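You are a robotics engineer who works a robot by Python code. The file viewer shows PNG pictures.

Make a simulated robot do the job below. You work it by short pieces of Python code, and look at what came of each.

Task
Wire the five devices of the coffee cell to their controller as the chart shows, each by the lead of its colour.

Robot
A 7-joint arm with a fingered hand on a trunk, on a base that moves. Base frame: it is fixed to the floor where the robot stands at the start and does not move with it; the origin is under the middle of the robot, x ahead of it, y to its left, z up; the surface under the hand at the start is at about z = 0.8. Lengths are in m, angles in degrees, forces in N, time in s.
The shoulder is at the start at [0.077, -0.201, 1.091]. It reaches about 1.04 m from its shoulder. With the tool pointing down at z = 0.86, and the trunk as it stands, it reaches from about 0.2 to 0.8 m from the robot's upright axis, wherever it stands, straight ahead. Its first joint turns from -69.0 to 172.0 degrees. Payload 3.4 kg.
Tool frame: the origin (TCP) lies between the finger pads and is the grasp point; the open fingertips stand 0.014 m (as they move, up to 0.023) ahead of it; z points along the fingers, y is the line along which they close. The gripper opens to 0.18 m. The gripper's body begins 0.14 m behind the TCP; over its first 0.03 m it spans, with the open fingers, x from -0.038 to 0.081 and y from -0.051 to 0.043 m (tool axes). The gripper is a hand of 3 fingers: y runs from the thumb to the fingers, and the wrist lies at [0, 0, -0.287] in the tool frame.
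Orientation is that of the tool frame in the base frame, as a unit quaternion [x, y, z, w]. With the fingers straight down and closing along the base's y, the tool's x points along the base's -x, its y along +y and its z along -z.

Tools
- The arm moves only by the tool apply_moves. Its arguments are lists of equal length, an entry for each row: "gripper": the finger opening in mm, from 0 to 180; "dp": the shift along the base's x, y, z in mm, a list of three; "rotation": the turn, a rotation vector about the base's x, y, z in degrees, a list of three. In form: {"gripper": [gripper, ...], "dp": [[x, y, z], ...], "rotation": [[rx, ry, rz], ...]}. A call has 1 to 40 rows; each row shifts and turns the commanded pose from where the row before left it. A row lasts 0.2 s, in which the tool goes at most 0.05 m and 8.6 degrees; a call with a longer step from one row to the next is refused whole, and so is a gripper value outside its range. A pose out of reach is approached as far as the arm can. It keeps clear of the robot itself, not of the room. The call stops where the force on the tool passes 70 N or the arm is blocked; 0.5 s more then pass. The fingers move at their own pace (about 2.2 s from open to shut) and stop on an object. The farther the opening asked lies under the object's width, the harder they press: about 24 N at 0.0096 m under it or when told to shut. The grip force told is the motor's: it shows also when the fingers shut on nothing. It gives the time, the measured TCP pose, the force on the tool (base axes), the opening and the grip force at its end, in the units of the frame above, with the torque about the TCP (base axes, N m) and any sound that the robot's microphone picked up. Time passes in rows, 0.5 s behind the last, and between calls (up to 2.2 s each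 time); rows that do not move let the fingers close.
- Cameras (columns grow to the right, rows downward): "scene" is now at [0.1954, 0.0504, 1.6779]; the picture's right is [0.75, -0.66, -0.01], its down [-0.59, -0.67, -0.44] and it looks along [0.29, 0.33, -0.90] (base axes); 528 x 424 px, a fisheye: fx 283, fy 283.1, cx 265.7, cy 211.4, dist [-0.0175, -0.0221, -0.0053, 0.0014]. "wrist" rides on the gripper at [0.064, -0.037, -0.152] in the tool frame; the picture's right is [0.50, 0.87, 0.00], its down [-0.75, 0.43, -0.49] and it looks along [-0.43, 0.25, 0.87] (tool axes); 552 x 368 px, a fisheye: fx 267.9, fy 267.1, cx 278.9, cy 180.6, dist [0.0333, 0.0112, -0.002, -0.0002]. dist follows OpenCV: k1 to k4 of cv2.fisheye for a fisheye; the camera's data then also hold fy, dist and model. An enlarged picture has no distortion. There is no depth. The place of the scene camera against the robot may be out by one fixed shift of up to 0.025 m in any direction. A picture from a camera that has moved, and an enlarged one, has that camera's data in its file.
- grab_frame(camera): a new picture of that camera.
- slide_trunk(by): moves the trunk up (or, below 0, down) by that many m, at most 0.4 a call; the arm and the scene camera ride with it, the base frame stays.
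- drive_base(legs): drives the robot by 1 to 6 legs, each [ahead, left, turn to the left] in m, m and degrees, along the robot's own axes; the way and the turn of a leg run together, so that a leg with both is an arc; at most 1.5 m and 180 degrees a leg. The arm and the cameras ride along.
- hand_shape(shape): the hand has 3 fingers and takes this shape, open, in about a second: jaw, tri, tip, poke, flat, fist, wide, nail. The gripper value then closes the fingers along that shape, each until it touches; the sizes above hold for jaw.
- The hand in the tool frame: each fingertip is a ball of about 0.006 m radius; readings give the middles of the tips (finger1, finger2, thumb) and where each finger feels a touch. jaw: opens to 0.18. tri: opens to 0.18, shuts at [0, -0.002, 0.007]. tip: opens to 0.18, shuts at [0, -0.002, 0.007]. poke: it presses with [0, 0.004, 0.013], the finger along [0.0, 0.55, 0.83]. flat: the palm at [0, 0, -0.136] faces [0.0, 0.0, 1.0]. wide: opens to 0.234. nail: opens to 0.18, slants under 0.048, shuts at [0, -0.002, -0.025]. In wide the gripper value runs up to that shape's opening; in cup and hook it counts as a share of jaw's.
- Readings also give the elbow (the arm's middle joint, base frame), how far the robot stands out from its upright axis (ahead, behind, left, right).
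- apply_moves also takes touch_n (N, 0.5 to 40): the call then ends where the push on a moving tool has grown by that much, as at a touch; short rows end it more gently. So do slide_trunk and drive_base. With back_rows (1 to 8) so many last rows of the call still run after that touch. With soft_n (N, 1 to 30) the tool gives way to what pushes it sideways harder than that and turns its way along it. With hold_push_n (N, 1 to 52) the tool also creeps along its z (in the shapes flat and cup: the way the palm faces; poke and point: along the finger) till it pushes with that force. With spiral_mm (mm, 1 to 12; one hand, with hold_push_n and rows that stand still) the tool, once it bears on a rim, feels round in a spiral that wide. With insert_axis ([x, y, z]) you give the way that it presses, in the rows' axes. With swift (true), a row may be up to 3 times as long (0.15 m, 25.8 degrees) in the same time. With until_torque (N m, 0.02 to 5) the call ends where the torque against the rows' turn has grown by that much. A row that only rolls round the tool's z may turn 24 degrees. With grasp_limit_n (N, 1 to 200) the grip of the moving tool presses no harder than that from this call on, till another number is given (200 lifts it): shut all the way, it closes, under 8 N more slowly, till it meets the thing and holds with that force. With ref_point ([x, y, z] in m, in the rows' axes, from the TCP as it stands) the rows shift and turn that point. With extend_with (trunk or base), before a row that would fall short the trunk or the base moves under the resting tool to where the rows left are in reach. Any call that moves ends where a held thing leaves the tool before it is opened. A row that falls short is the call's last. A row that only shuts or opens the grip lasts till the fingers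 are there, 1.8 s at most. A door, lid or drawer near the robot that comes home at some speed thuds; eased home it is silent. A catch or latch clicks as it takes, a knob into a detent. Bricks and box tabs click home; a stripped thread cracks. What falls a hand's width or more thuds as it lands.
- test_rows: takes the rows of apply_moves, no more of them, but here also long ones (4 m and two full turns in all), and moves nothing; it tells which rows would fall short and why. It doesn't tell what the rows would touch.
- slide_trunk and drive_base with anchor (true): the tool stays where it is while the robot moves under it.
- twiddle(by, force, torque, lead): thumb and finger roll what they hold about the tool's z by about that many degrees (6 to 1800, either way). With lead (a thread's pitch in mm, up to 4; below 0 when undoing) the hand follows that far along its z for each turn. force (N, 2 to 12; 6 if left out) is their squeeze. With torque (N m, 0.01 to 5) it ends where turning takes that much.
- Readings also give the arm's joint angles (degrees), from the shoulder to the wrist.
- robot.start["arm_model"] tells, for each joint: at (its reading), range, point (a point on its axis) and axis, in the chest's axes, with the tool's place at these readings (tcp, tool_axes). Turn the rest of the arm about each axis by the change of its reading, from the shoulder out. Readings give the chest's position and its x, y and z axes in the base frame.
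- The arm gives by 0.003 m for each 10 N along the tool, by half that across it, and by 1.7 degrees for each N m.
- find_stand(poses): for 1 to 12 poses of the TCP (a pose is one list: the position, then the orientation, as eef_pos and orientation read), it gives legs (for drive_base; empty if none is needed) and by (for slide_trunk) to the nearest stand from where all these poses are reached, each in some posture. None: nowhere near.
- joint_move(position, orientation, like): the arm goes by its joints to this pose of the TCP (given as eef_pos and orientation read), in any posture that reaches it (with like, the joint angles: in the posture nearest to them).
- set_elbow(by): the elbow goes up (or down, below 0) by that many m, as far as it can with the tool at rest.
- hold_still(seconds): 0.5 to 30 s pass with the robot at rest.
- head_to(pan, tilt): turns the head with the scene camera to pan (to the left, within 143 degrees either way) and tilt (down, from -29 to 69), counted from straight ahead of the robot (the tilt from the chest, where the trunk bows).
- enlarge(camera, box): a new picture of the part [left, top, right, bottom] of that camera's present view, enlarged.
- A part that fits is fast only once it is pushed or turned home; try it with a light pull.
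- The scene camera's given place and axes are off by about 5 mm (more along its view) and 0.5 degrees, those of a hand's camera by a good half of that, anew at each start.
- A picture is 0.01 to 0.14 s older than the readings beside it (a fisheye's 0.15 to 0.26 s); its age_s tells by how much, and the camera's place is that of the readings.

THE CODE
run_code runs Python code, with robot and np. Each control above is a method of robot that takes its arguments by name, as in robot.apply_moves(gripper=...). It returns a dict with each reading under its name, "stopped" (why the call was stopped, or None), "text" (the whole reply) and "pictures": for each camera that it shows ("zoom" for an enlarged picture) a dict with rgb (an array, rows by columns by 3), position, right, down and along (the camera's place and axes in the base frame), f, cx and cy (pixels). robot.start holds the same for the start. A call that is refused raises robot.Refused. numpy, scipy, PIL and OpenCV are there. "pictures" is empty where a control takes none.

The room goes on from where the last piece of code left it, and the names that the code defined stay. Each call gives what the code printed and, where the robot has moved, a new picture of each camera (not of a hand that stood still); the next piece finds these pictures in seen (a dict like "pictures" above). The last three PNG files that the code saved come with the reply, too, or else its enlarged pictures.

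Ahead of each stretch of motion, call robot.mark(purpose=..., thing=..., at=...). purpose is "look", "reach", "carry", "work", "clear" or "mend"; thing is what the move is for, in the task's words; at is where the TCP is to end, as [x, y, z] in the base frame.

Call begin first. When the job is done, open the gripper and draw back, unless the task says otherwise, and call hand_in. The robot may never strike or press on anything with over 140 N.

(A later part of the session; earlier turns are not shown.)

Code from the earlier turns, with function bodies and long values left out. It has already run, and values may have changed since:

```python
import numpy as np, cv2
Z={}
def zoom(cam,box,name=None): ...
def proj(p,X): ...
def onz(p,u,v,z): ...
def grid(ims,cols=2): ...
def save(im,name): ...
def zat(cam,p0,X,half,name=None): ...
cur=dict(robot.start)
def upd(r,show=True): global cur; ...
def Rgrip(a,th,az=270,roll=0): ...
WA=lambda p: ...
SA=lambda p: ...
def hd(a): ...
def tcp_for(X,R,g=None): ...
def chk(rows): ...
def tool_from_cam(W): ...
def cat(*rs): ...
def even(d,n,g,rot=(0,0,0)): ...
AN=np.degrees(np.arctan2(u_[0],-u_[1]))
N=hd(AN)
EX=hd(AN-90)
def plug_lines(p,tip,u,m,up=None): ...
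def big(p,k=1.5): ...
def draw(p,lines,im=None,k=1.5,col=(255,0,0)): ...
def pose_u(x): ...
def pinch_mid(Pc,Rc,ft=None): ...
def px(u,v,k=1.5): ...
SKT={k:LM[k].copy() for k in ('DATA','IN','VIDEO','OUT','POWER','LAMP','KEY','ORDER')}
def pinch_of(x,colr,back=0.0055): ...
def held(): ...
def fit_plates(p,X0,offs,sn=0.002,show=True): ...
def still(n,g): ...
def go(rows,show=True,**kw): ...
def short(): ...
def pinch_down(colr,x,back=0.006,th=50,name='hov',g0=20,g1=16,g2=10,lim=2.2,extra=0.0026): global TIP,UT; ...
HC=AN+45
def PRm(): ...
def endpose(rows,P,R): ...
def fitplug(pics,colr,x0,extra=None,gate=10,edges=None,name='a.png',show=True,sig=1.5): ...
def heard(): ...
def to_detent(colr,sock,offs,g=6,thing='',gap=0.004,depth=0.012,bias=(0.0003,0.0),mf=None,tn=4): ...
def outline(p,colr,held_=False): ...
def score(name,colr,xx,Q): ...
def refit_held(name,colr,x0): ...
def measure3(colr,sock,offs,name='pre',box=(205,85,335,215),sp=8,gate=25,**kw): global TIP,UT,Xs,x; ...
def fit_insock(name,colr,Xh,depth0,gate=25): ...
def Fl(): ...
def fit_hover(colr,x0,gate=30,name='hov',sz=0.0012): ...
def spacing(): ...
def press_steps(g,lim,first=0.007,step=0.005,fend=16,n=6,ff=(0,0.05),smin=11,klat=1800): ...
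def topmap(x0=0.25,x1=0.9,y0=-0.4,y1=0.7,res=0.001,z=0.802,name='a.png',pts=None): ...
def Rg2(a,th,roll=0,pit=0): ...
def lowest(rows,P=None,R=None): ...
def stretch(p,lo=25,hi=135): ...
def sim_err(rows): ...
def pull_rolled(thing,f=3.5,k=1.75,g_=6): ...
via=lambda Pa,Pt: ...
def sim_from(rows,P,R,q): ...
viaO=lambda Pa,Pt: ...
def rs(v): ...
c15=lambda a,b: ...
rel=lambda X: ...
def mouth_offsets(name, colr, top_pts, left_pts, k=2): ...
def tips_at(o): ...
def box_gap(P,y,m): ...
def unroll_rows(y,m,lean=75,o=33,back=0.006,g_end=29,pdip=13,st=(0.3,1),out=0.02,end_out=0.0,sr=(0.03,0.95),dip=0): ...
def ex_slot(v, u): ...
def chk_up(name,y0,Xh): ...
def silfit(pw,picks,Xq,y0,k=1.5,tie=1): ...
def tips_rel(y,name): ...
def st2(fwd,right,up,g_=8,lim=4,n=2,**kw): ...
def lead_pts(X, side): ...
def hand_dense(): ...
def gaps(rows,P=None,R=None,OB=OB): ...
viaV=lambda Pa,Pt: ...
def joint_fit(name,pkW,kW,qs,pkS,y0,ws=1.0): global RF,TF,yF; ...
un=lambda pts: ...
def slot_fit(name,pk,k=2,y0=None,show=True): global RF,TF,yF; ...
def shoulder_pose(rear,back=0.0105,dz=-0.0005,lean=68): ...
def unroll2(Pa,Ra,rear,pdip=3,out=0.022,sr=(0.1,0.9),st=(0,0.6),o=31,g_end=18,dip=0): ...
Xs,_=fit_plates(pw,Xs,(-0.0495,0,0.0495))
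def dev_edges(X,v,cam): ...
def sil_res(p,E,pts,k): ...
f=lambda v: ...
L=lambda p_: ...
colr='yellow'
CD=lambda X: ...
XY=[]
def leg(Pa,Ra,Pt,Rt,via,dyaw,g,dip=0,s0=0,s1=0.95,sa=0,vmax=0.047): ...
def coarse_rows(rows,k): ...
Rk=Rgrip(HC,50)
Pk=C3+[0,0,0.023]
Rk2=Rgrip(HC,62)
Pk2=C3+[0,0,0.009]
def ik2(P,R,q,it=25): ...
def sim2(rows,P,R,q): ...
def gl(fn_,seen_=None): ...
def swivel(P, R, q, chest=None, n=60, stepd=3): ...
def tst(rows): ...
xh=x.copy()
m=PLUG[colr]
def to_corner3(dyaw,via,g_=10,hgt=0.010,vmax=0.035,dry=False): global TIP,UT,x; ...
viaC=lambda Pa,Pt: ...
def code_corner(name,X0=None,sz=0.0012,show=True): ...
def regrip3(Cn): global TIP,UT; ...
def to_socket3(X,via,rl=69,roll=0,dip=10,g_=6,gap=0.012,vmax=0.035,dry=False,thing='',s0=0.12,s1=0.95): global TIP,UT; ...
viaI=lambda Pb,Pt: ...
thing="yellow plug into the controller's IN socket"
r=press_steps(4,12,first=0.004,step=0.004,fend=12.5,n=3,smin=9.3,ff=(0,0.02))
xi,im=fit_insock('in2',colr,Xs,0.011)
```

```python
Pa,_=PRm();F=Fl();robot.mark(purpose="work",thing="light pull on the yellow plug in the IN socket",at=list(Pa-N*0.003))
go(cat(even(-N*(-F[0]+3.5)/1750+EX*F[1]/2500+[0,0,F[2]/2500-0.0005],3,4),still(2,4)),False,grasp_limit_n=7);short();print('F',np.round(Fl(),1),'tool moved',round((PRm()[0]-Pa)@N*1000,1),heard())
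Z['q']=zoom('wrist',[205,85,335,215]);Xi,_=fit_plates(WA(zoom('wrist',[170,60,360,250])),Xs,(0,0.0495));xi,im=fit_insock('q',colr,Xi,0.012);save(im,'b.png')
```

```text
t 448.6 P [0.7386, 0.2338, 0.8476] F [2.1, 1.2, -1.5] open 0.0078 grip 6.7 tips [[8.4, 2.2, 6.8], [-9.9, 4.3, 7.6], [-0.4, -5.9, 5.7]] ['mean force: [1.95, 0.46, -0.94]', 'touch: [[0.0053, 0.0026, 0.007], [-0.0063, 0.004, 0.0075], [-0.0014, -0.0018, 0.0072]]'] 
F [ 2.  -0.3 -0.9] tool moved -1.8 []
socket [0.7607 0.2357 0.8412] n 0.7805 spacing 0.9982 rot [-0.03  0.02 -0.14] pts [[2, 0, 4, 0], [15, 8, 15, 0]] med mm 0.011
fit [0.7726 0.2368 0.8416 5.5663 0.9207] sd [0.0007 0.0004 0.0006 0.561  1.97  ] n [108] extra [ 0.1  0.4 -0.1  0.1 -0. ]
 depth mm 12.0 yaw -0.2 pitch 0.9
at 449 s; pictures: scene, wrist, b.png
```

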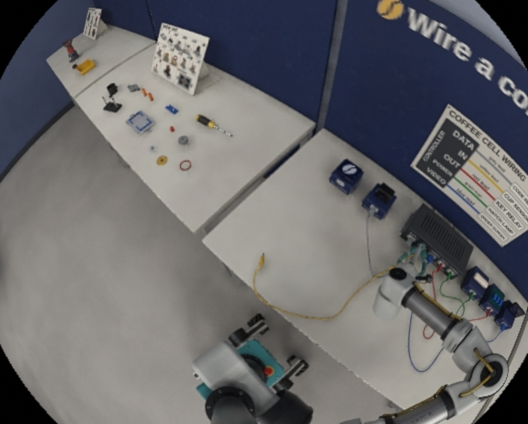

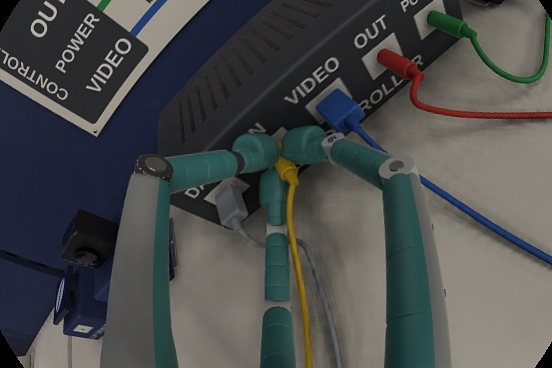

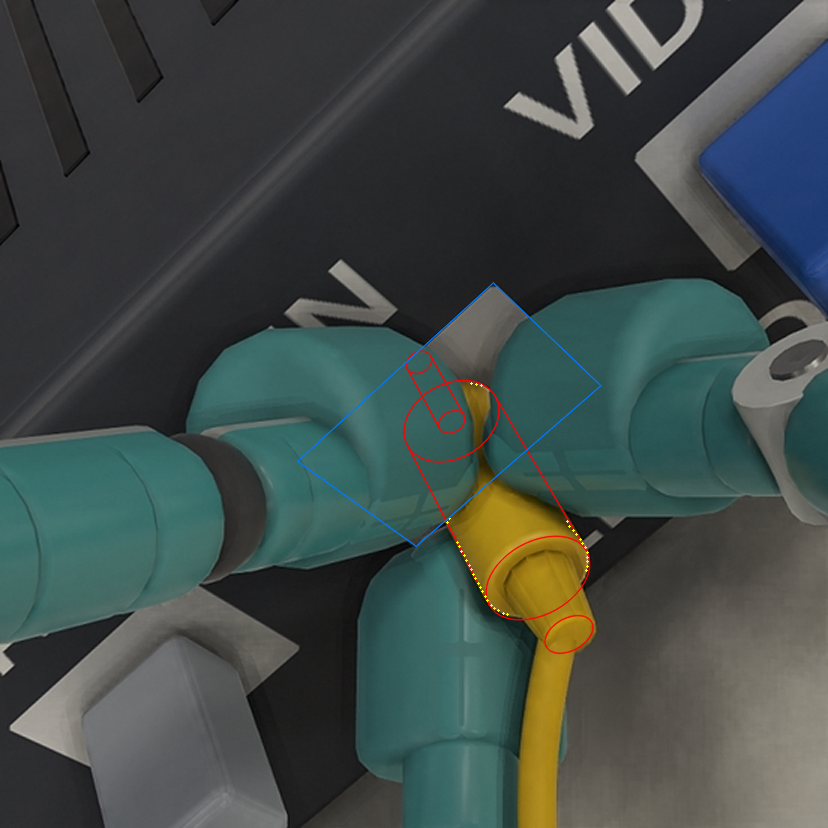

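```python
p0=robot.grab_frame(camera='scene')['pictures']['scene']
Z['y2']=zat('scene',p0,[0.345,0.58,0.806],16);py=SA(Z['y2'])
save(draw(py,plug_lines(py,XY[1][:3],pose_u(XY[1])[0],m),k=1.5),'a.png')
topmap(x0=0.2,x1=0.9,y0=-0.4,y1=0.7,name='b.png');
```

```text
at 449 s; pictures: a.png, b.png
```

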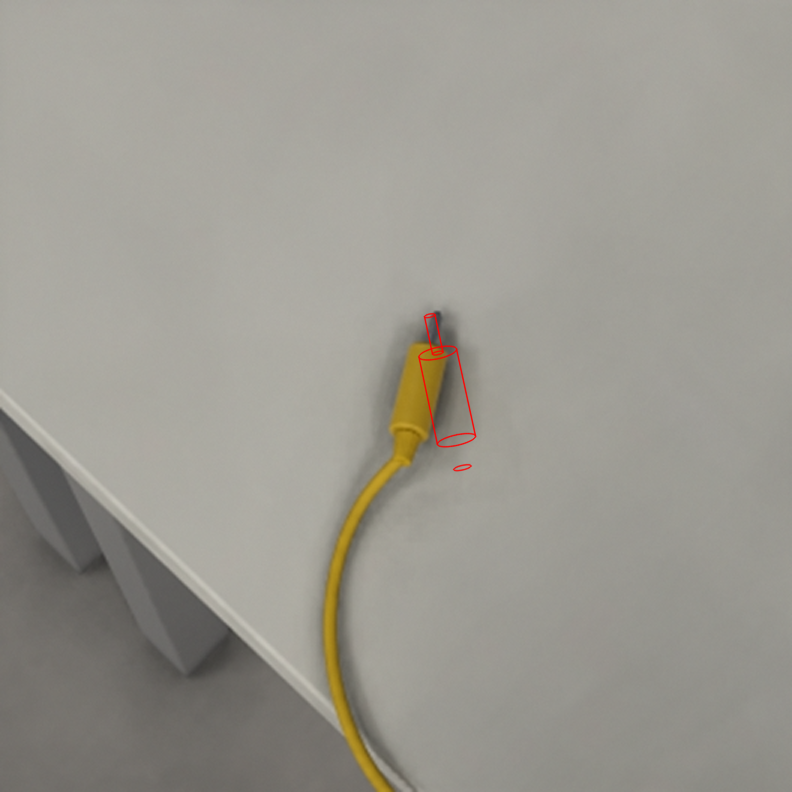

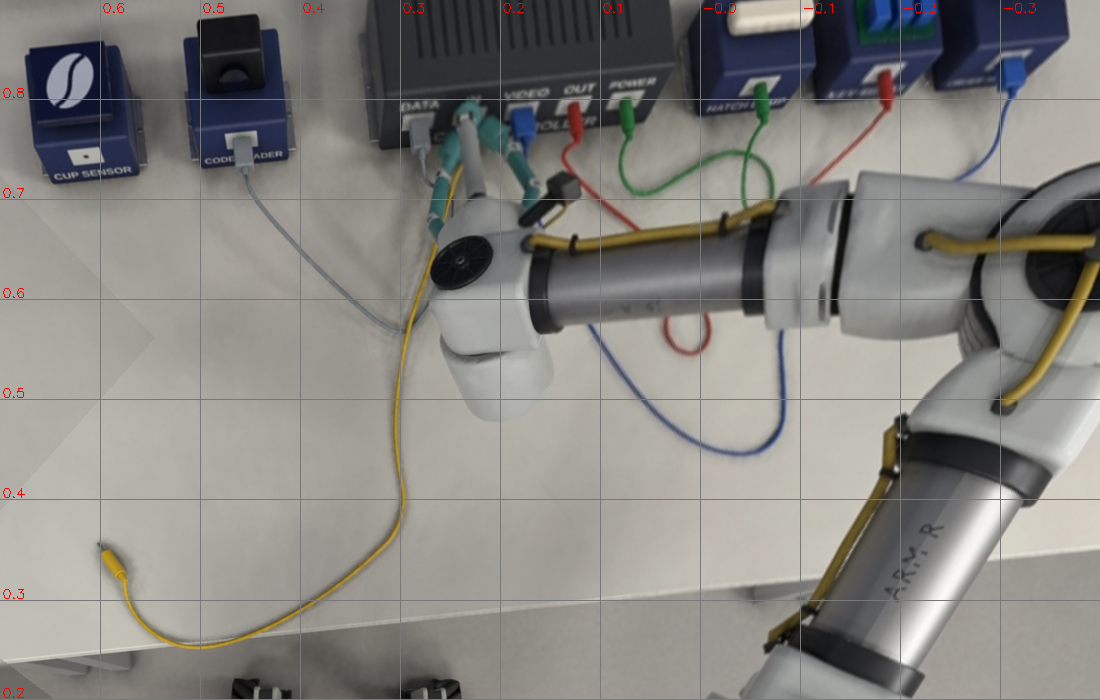

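```python
t_=onz(py,*px(438,313,1.5),0.8058);e_=onz(py,*px(403,462,1.5),0.8058);a=np.degrees(np.arctan2(*(t_-e_)[1::-1]));x2=np.r_[t_,a,0];print(np.round(x2,4))
x2[:2]+=(xh-XY[0])[:2]*0.7
pre=cat(even(-N*0.002+[0,0,-0.0005],1,15),even(-N*0.004,1,21),even(-N*0.026+[0,0,0.006],1,22))
Pa,Ra=endpose(pre,*PRm())
R2=Rgrip(x2[3],50);P2=tcp_for(pinch_of(x2,colr,0.0095),R2)+[0,0,0.014]
for dip in (0,10):
    r4=leg(Pa,Ra,P2,R2,[Pa-N*0.06+[0,0.01,0.08],P2+[0.10,-0.06,0.10]],30,20,dip,0,0.85)
    print(dip,robot.test_rows(**cat(pre,r4,even([0,0,-0.016],2,20)))['text'].split('fingertips')[0]);e=sim2(cat(pre,r4),*PRm(),np.array(cur['joint angles']));print(e[[5,9,13,-1]])
```

```text
[ 0.3567  0.6011  0.8058 35.9143  0.    ]
0 would fall short: row 17, 18 (row 17: the arm would meet the robot's body; short by 0.013 m and 0.0 degrees; another posture of the arm reaches the last pose; with extend_with the robot looks for a place from which the rows are in reach)

[[   0  131   33 -125  129 -150   68   96   38   -6  124]
 [   0  132   20 -111  137 -136   73  102   40    2  127]
 [   0  126   -2  -99  134 -129   81  112   43   17  125]
 [   0  120  -20 -100  128 -132   88  120   41   29  120]]
10 would fall short: row 17, 18 (row 17: the arm would meet the robot's body; short by 0.012 m and 0.0 degrees; another posture of the arm reaches the last pose; with extend_with the robot looks for a place from which the rows are in reach)

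[[   0  134   32 -126  124 -138   61   88   37   -6  126]
 [   0  138   21 -113  131 -121   63   93   38    1  130]
 [   0  132   -2 -102  133 -125   75  114   41   17  128]
 [   0  126  -22 -101  128 -129   84  124   39   30  123]]
at 449 s; pictures: scene, wrist
```

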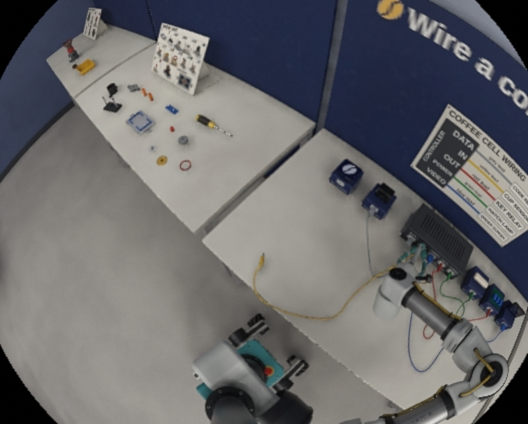

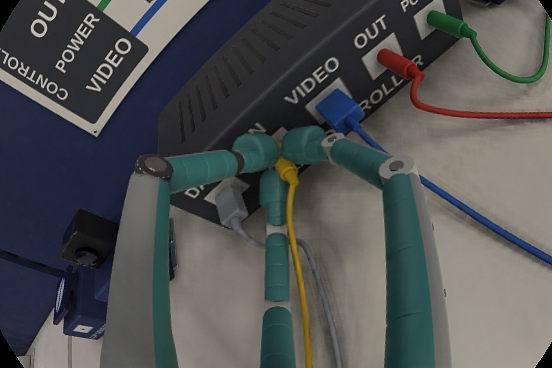

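```python
def seq_test(sh,roll,lean=70,P_=None,R_=None):
    # targets shifted by sh = the base moved by -sh
    sh=np.array(sh);up_=even(-N*0.02+[0,0,0.045],1,20);Pb=Pa+np.array(up_['dp'][0])/1000
    r4=leg(Pb,Ra,P2+sh,R2,[Pb+[-0.08,0.05,0.03],P2+sh+[0.08,-0.06,0.09]],30,20,5,0,0.85)
    Pg2=P2+sh-[0,0,0.016];r5=cat(even([0,0,-0.016],1,10),leg(Pg2,R2,Pk+sh,Rk,[Pg2+[0,-0.005,0.08],Pk+sh-hd(HC-25)*0.12+[0,0,0.03]],15,10))
    Pu=SKT['CUP']+sh-N*0.045;Ri=Rg2(AN,lean,roll);Pq=Pk2+sh
    r6=cat(even(Pk2-Pk,1,6,np.degrees((Rk2*Rk.inv()).as_rotvec())),leg(Pq,Rk2,Pu,Ri,[Pq-hd(HC)*0.06+[0,0,0.03],Pu-N*0.06+[0,-0.05,0.05]],-45,6,dip=8,s1=1),even(N*0.03,2,6))
    al=[coarse_rows(r,k) for r,k in ((cat(pre,up_),2),(r4,2),(r5,2),(r6,1))]
    t=robot.test_rows(**cat(*al))['text'].split('fingertips')[0].strip();return [len(a['dp']) for a in al],t[:150]
for sh in ([0.06,0,0],[0.10,0,0],[0.10,-0.06,0]):
    for roll,lean in ((0,68),(0,73),(-15,73)): print(sh,roll,lean,seq_test(sh,roll,lean))
save(big(p0,1.8),'a.png')
```

```text
[0.06, 0, 0] 0 68 ([2, 7, 8, 13], 'every row is in reach')
[0.06, 0, 0] 0 73 ([2, 7, 8, 13], 'every row is in reach')
[0.06, 0, 0] -15 73 ([2, 7, 8, 13], 'every row is in reach')
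[0.1, 0, 0] 0 68 ([2, 7, 8, 13], 'every row is in reach')
[0.1, 0, 0] 0 73 ([2, 7, 8, 13], 'every row is in reach')
[0.1, 0, 0] -15 73 ([2, 7, 8, 13], 'every row is in reach')
[0.1, -0.06, 0] 0 68 ([2, 6, 8, 13], 'every row is in reach')
[0.1, -0.06, 0] 0 73 ([2, 6, 8, 13], 'every row is in reach')
[0.1, -0.06, 0] -15 73 ([2, 6, 8, 13], 'every row is in reach')
at 449 s; pictures: scene, wrist, a.png
```

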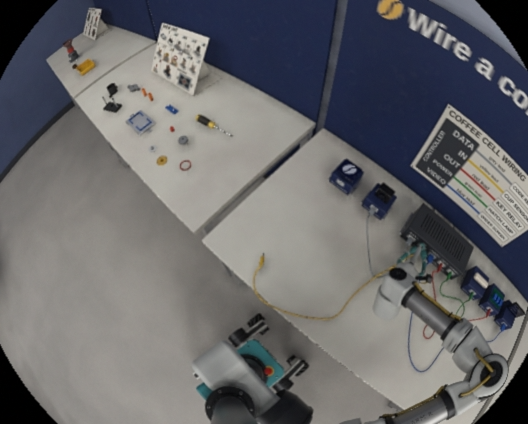

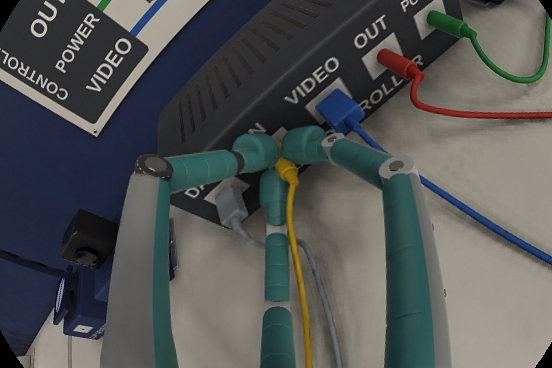

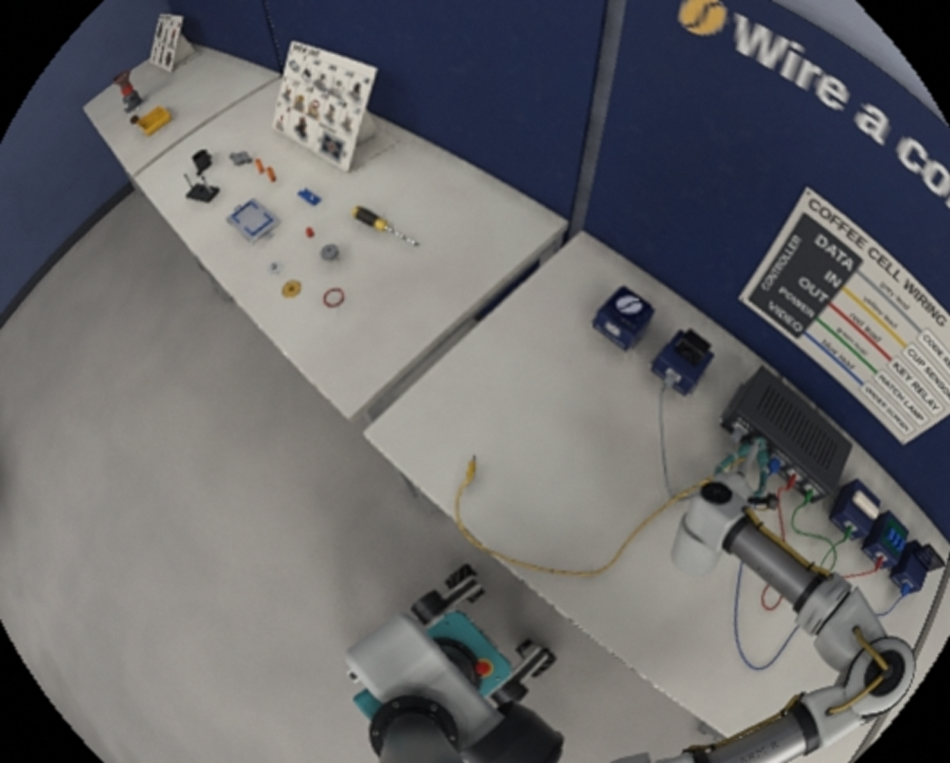

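```python
robot.mark(purpose="clear",thing="yellow plug in the IN socket",at=list(Pa-N*0.02+[0,0,0.045]))
rows=cat(pre,even(-N*0.012+[0,0,0.02],1,22),even(-N*0.008+[0,0,0.025],1,20))
go(rows,False);short()
Z['q']=zoom('wrist',[190,130,370,310]);save(big(Z['q'],1.5),'a.png')
robot.mark(purpose="reach",thing="second plug of the yellow lead",at=list(P2-[0,0,0.014]))
upd(robot.drive_base(legs=[[-0.08,0,0]]),False);short();print(cur['robot x, y, heading'])
p0=robot.grab_frame(camera='scene')['pictures']['scene']
Z['y2']=zat('scene',p0,[0.345,0.58,0.806],16);py=SA(Z['y2'])
save(draw(py,plug_lines(py,x2[:3],pose_u(x2)[0],m),k=1.5),'b.png')
```

```text
t 450.2 P [0.6856, 0.2288, 0.8987] F [0.2, -0.4, -0.2] open 0.0207 grip 0.0 tips [[14.6, 7.2, 8.6], [-13.6, 7.8, 6.7], [0.0, -16.1, 6.9]] [] 
 t 451.7 P [0.6048, 0.2283, 0.8983] F [0.3, 1.1, 0.0] open 0.0206 grip 0.1 tips [[14.6, 7.2, 8.6], [-13.6, 7.8, 6.7], [0.0, -16.1, 6.9]] [] 
[-0.0809, 0.3307, -0.3]
at 452 s; pictures: scene, wrist, a.png, b.png
```

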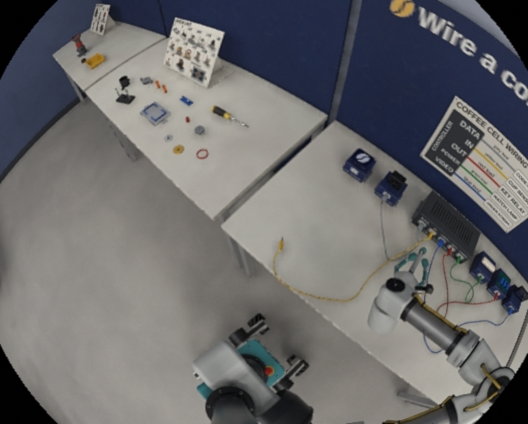

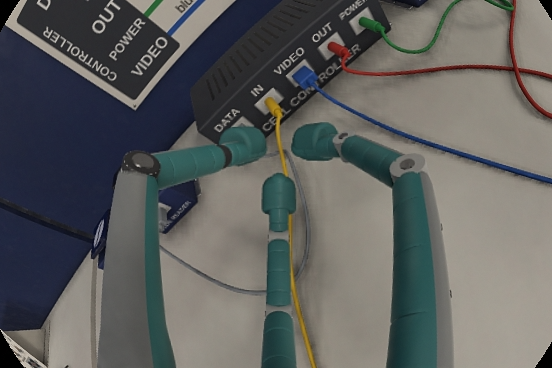

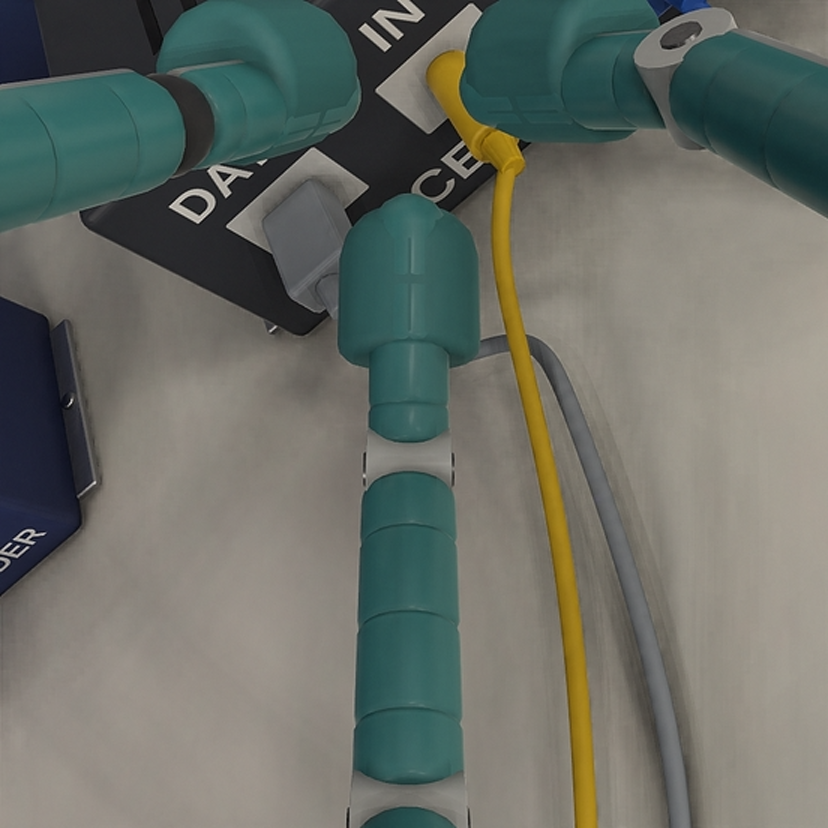

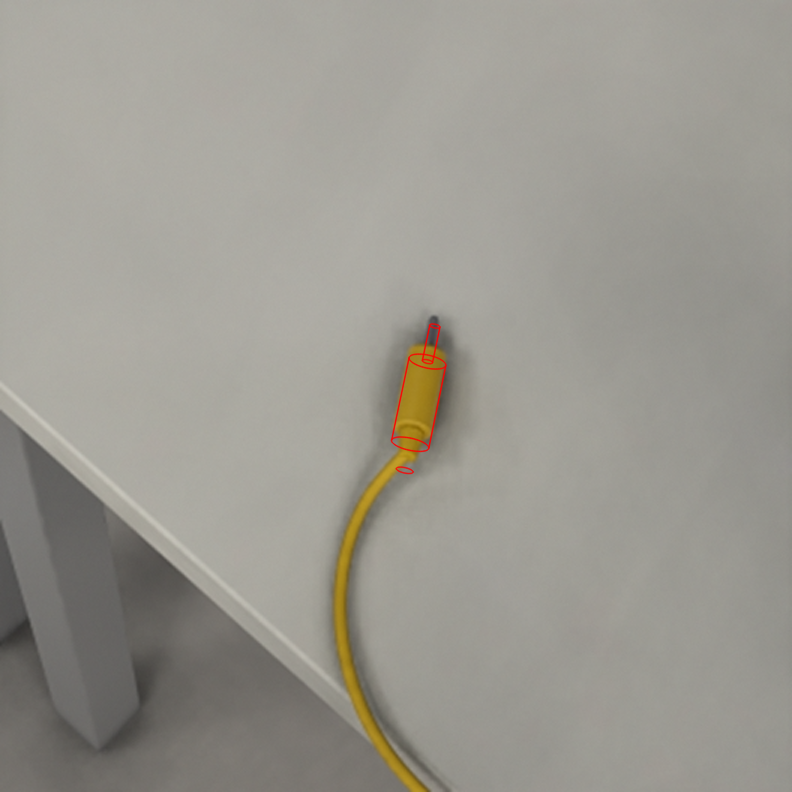

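```python
Z['ctl']=zoom('wrist',[225,5,395,135]);save(big(Z['ctl'],2),'a.png')
Pa,Ra=PRm()
r4=cat(leg(Pa,Ra,P2,R2,[Pa+[-0.06,0.06,0.02],P2+[0.07,-0.06,0.08]],30,20,5,0,0.85),still(1,20))
print(np.round(lowest(r4).min(1)*1000))
if chk(cat(r4,even([0,0,-0.016],2,20))): go(r4,False,grasp_limit_n=2.2);short();print(cur['joint angles'],P2)
Z['hov']=zoom('wrist',[240,105,350,215]);x=fit_hover(colr,x2)
```

```text
[75. 81. 85. 87. 87. 84. 80. 72. 62. 48. 33. 21. 14. 14.]
16 rows: every row is in reach
 t 455.5 P [0.3289, 0.5797, 0.831] F [-1.0, -0.4, 0.0] open 0.0206 grip 0.0 tips [[14.6, 7.2, 8.6], [-13.6, 7.8, 6.7], [0.0, -16.1, 6.9]] [] 
[120.0, -10.5, -104.0, 123.8, -134.8, 77.8, 111.8] [0.3291 0.5802 0.8299]
hover fit [ 0.3586  0.5975  0.8063 32.7538 -0.0084] score 186 of 677
at 455 s; pictures: scene, wrist, a.png, b.png
```

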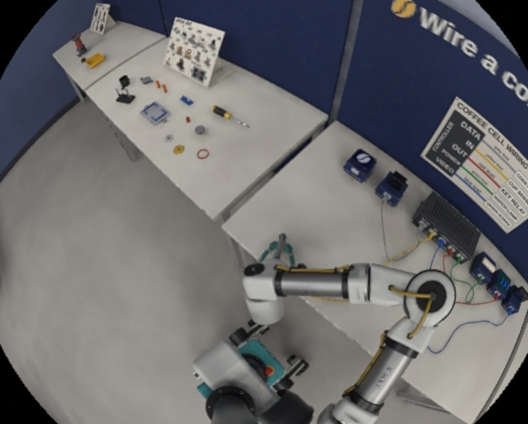

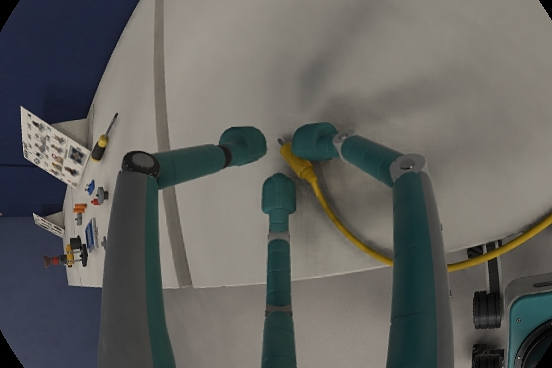

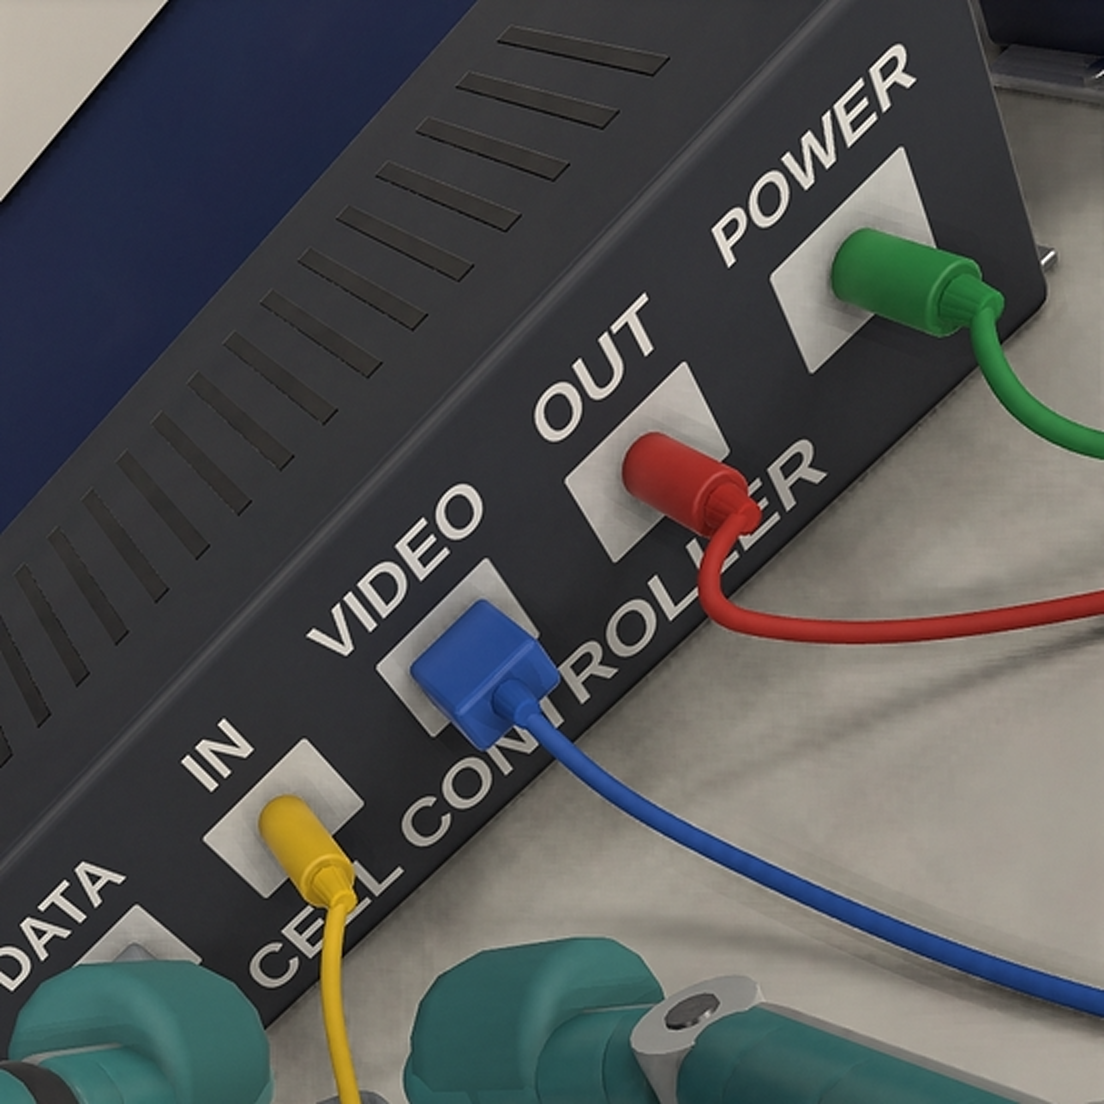

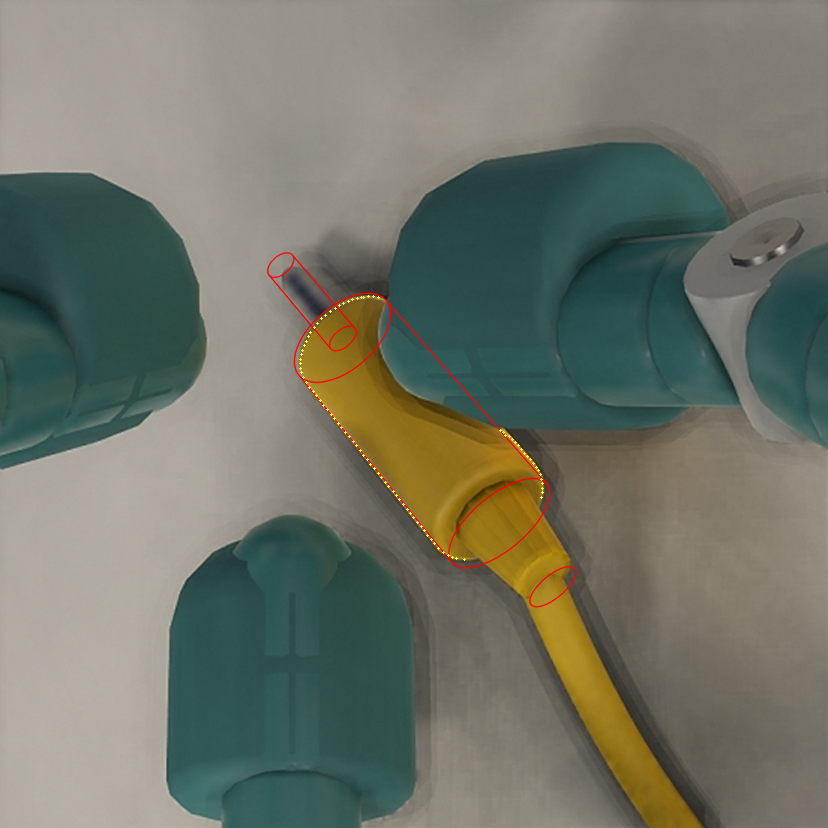

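```python
Z['hov']=zoom('wrist',[240,105,350,215]);ph=WA(Z['hov']);Q=outline(ph,colr)
res=[]
for pit in (0,-5,-10):
    y=x.copy();y[4]=pit;y[2]+=np.radians(pit)*0.012
    xx,ims=fitplug([ph],colr,y,lambda y,u:[((y[:3]-u*0.012)[2]-0.8066)/0.001,y[4]/15],gate=20,show=True,edges=[Q]);res.append((score('hov',colr,xx,Q),xx,ims));print(res[-1][0])
s_,xx,ims=max(res,key=lambda t:t[0]);save(ims[0],'a.png')
save(cv2.resize(stretch(WA(zoom('wrist',[265,125,335,195])),20,150)['rgb'],None,fx=1.8,fy=1.8,interpolation=cv2.INTER_CUBIC),'b.png')
```

```text
fit [ 0.3569  0.5964  0.8061 36.3654 -7.8481] sd [0.0005 0.0007 0.0006 0.7923 1.6217] n [264] extra [ 1.1 -0.5]
254.75718689685655
fit [ 0.3569  0.5964  0.8061 36.3648 -7.8465] sd [0.0005 0.0007 0.0006 0.7926 1.6222] n [264] extra [ 1.1 -0.5]
254.63845455404913
fit [ 0.3569  0.5964  0.8061 36.3643 -7.8448] sd [0.0005 0.0007 0.0006 0.7929 1.6227] n [264] extra [ 1.1 -0.5]
254.5192347236354
at 455 s; pictures: a.png, b.png
```

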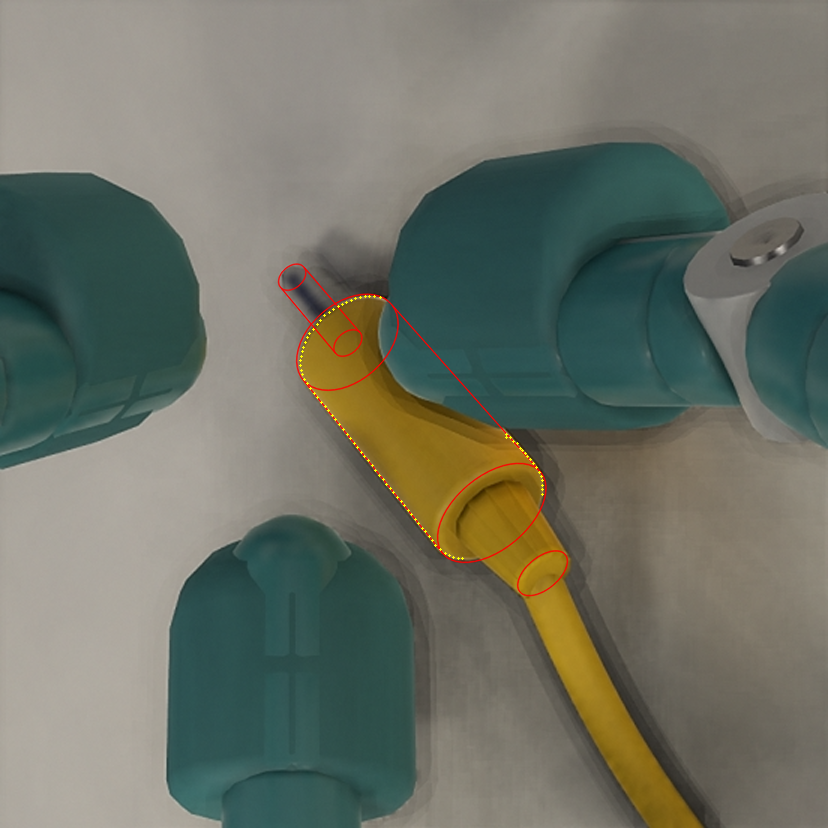

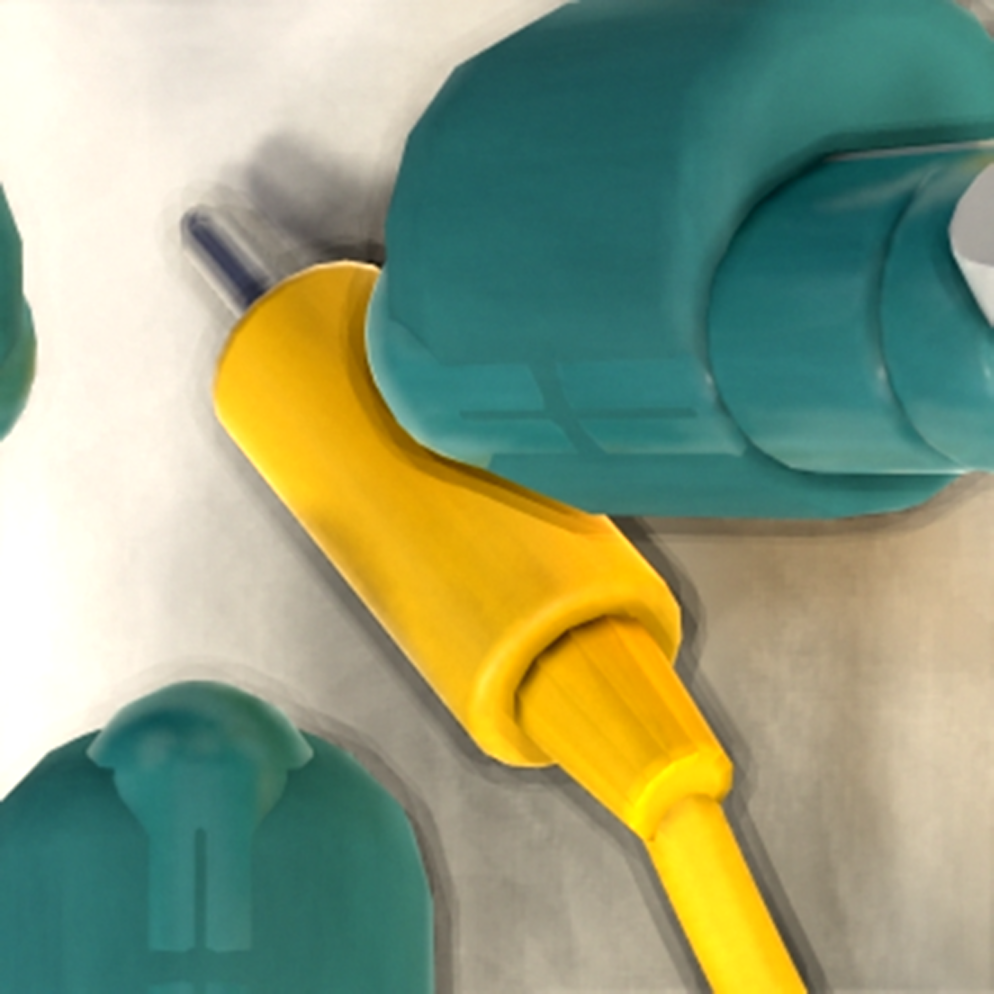

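```python
x=xx.copy();xt=xx.copy()
x=pinch_down(colr,x,back=0.0085)
x,ims,TIP,UT=refit_held('closed',colr,np.r_[x[:4],-4]);save(ims[0],'a.png')
rl0=np.degrees(np.arctan2(UT[2],-UT[1]));fr=m['pin']+m['L']-(TIP-np.array([0,0.005,0.0065]))@UT;print('pinch from rear',round(fr*1000,1),'lean',rl0,held(),np.round(Fl(),1))
```

```text
t 457.4 P [0.3299, 0.5771, 0.8164] F [0.3, -0.1, 1.5] open 0.0215 grip 0.0 tips [[14.1, 7.5, 7.4], [-13.6, 7.8, 6.7], [0.0, -16.1, 6.9]] ['touch: [[0.0121, 0.0107, 0.0144], [-0.012, 0.0111, 0.0139], -]'] stopped in row 7: the force on the tool changed by as much as was asked; the commanded pose now lies on the row's line, as far along as the tool got
 t 463.4 P [0.3292, 0.5765, 0.8151] F [-0.1, 0.0, 1.0] open 0.0157 grip 2.4 tips [[10.5, 4.5, 7.1], [-11.6, 4.7, 6.3], [-1.0, -10.8, 5.7]] ['mean force: [0.21, -0.43, 0.9]', 'touch: [[0.0057, 0.0056, 0.0069], [-0.0072, 0.005, 0.0084], -]'] 
fit [ 0.3592  0.5981  0.8075 37.1683 -0.2107] sd [0.0003 0.0005 0.0007 0.4832 0.4896] n [195] extra [ 0.1 -0.4 -0.3  1.7]
 TIP [ -0.5979 -17.1446  33.1697] rel lean 50.3 pinch behind tip 34.3 above axis 0.1 lat 0.1
fit [ 0.3594  0.5973  0.8094 36.1542  2.3511] sd [0.0005 0.0008 0.0019 1.3287 3.0372] n [193] extra [-0.2  0.6  0.1 -1.3]
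 TIP [  0.2344 -18.4758  31.6857] rel lean 47.8 pinch behind tip 34.0 above axis -0.3 lat -0.1
pinch from rear 5.0 lean 47.78696913931566 True [0.2 0.4 0.9]
at 463 s; pictures: scene, wrist, a.png
```

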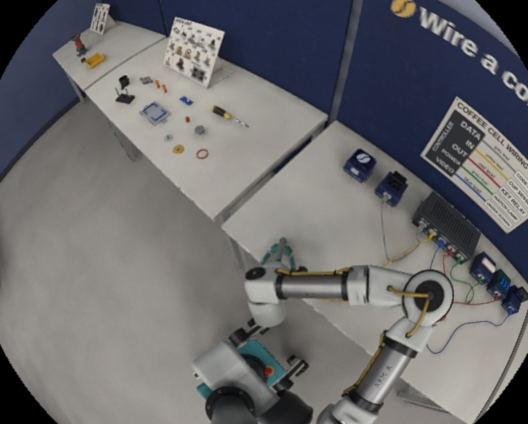

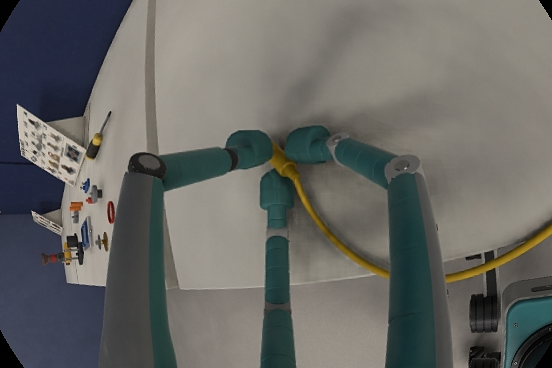

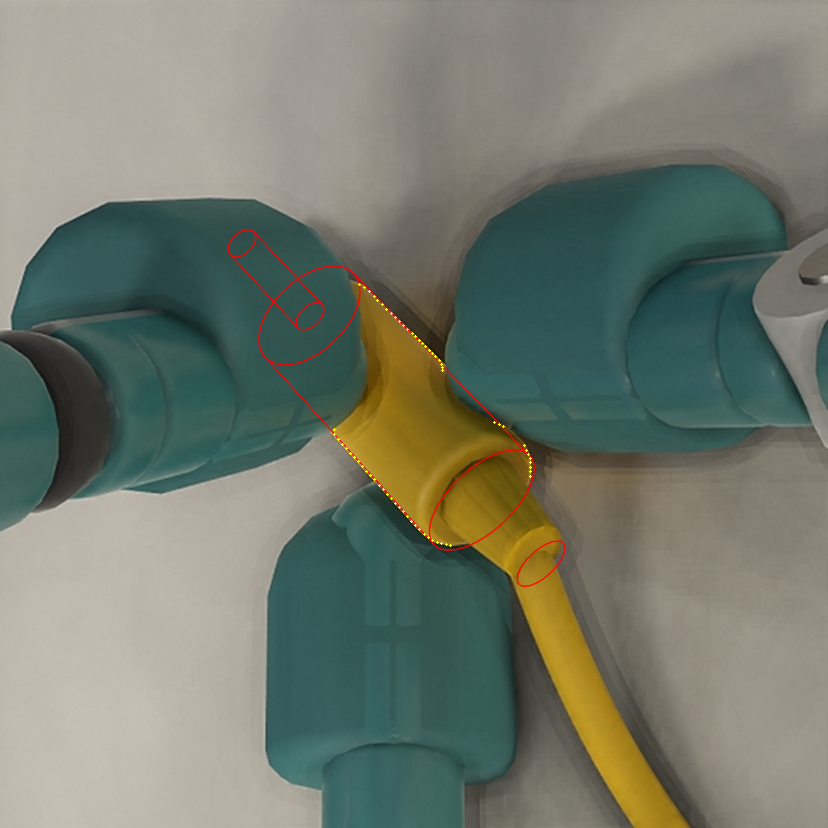

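```python
def fit_free(name,x0,relpx=None,k=1.5,sp=12):
    p_=WA(Z[name]);Pc,Rc=tool_from_cam(Z[name]);Q=outline(p_,colr,True);pl=Rc.apply([1,0,0]);M,_=pinch_mid(Pc,Rc);M=M-pl*((M-Pc)@pl);LT_=m['pin']+m['L']+m['rel']
    def ex_(y,u):
        d_=M-y[:3];d_=d_-u*(d_@u)
        return [(d_@pl+0.0008)/0.0008,(y[4]-x0[4])/sp,np.degrees(u@pl)/2]+(list((proj(p_,y[:3]-u*LT_)-px(*relpx,k))/1.5) if relpx else [])
    xx,ims=fitplug([p_],colr,x0,ex_,gate=15,edges=[Q]);u,_=pose_u(xx);d_=M-xx[:3];ut=Rc.inv().apply(u)
    print('rel lean',round(np.degrees(np.arctan2(ut[2],-ut[1])),1),'pinch from rear',round((m['pin']+m['L']+d_@u)*1000,1),'above axis',round((d_-u*(d_@u))[2]*1000,1),'score',round(score(name,colr,xx,Q)))
    save(ims[0],'a.png');return xx,Rc.inv().apply(xx[:3]-Pc),ut
x,TIP,UT=fit_free('closed',xt,(535,548))
```

```text
fit [ 0.3572  0.5965  0.8083 40.4915 -5.4583] sd [0.0005 0.0007 0.0013 0.7442 1.5703] n [185] extra [-1.2  0.2 -2.1 -0.7  1.5]
rel lean 55.6 pinch from rear 8.0 above axis -3.6 score 181
at 463 s; pictures: a.png
```

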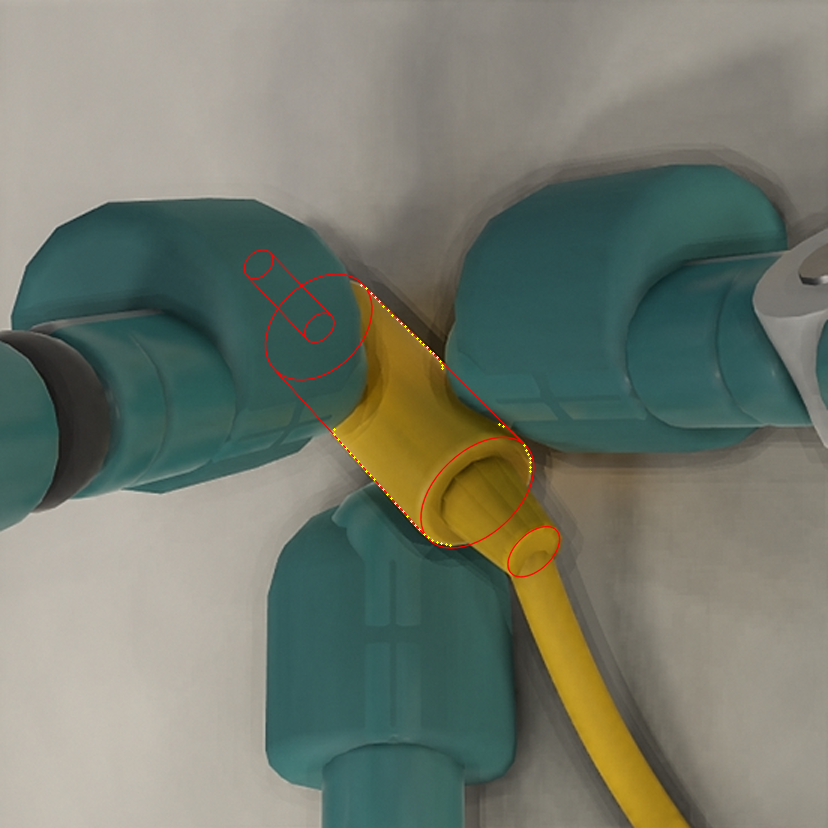

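```python
p0=robot.grab_frame(camera='scene')['pictures']['scene'];Z['y3']=zat('scene',p0,[0.345,0.587,0.806],14);py3=SA(Z['y3'])
Pc,Rc=PRm();T=Pc+Rc.apply(np.array(cur['fingertips']))
cr=[np.array([t+0.006*(np.cos(a)*np.array(py3['right'])+np.sin(a)*np.array(py3['down'])) for a in np.linspace(0,6.283,30)]) for t in T]
q=stretch(py3,20,190);save(grid([big(q,1.5),draw(q,plug_lines(q,x[:3],pose_u(x)[0],m)+cr,k=1.5)]),'a.png')
Z['cl2']=zoom('wrist',[255,135,315,195]);save(cv2.resize(stretch(WA(Z['cl2']),20,150)['rgb'],None,fx=1.8,fy=1.8,interpolation=cv2.INTER_CUBIC),'b.png')
```

```text
at 463 s; pictures: a.png, b.png
```

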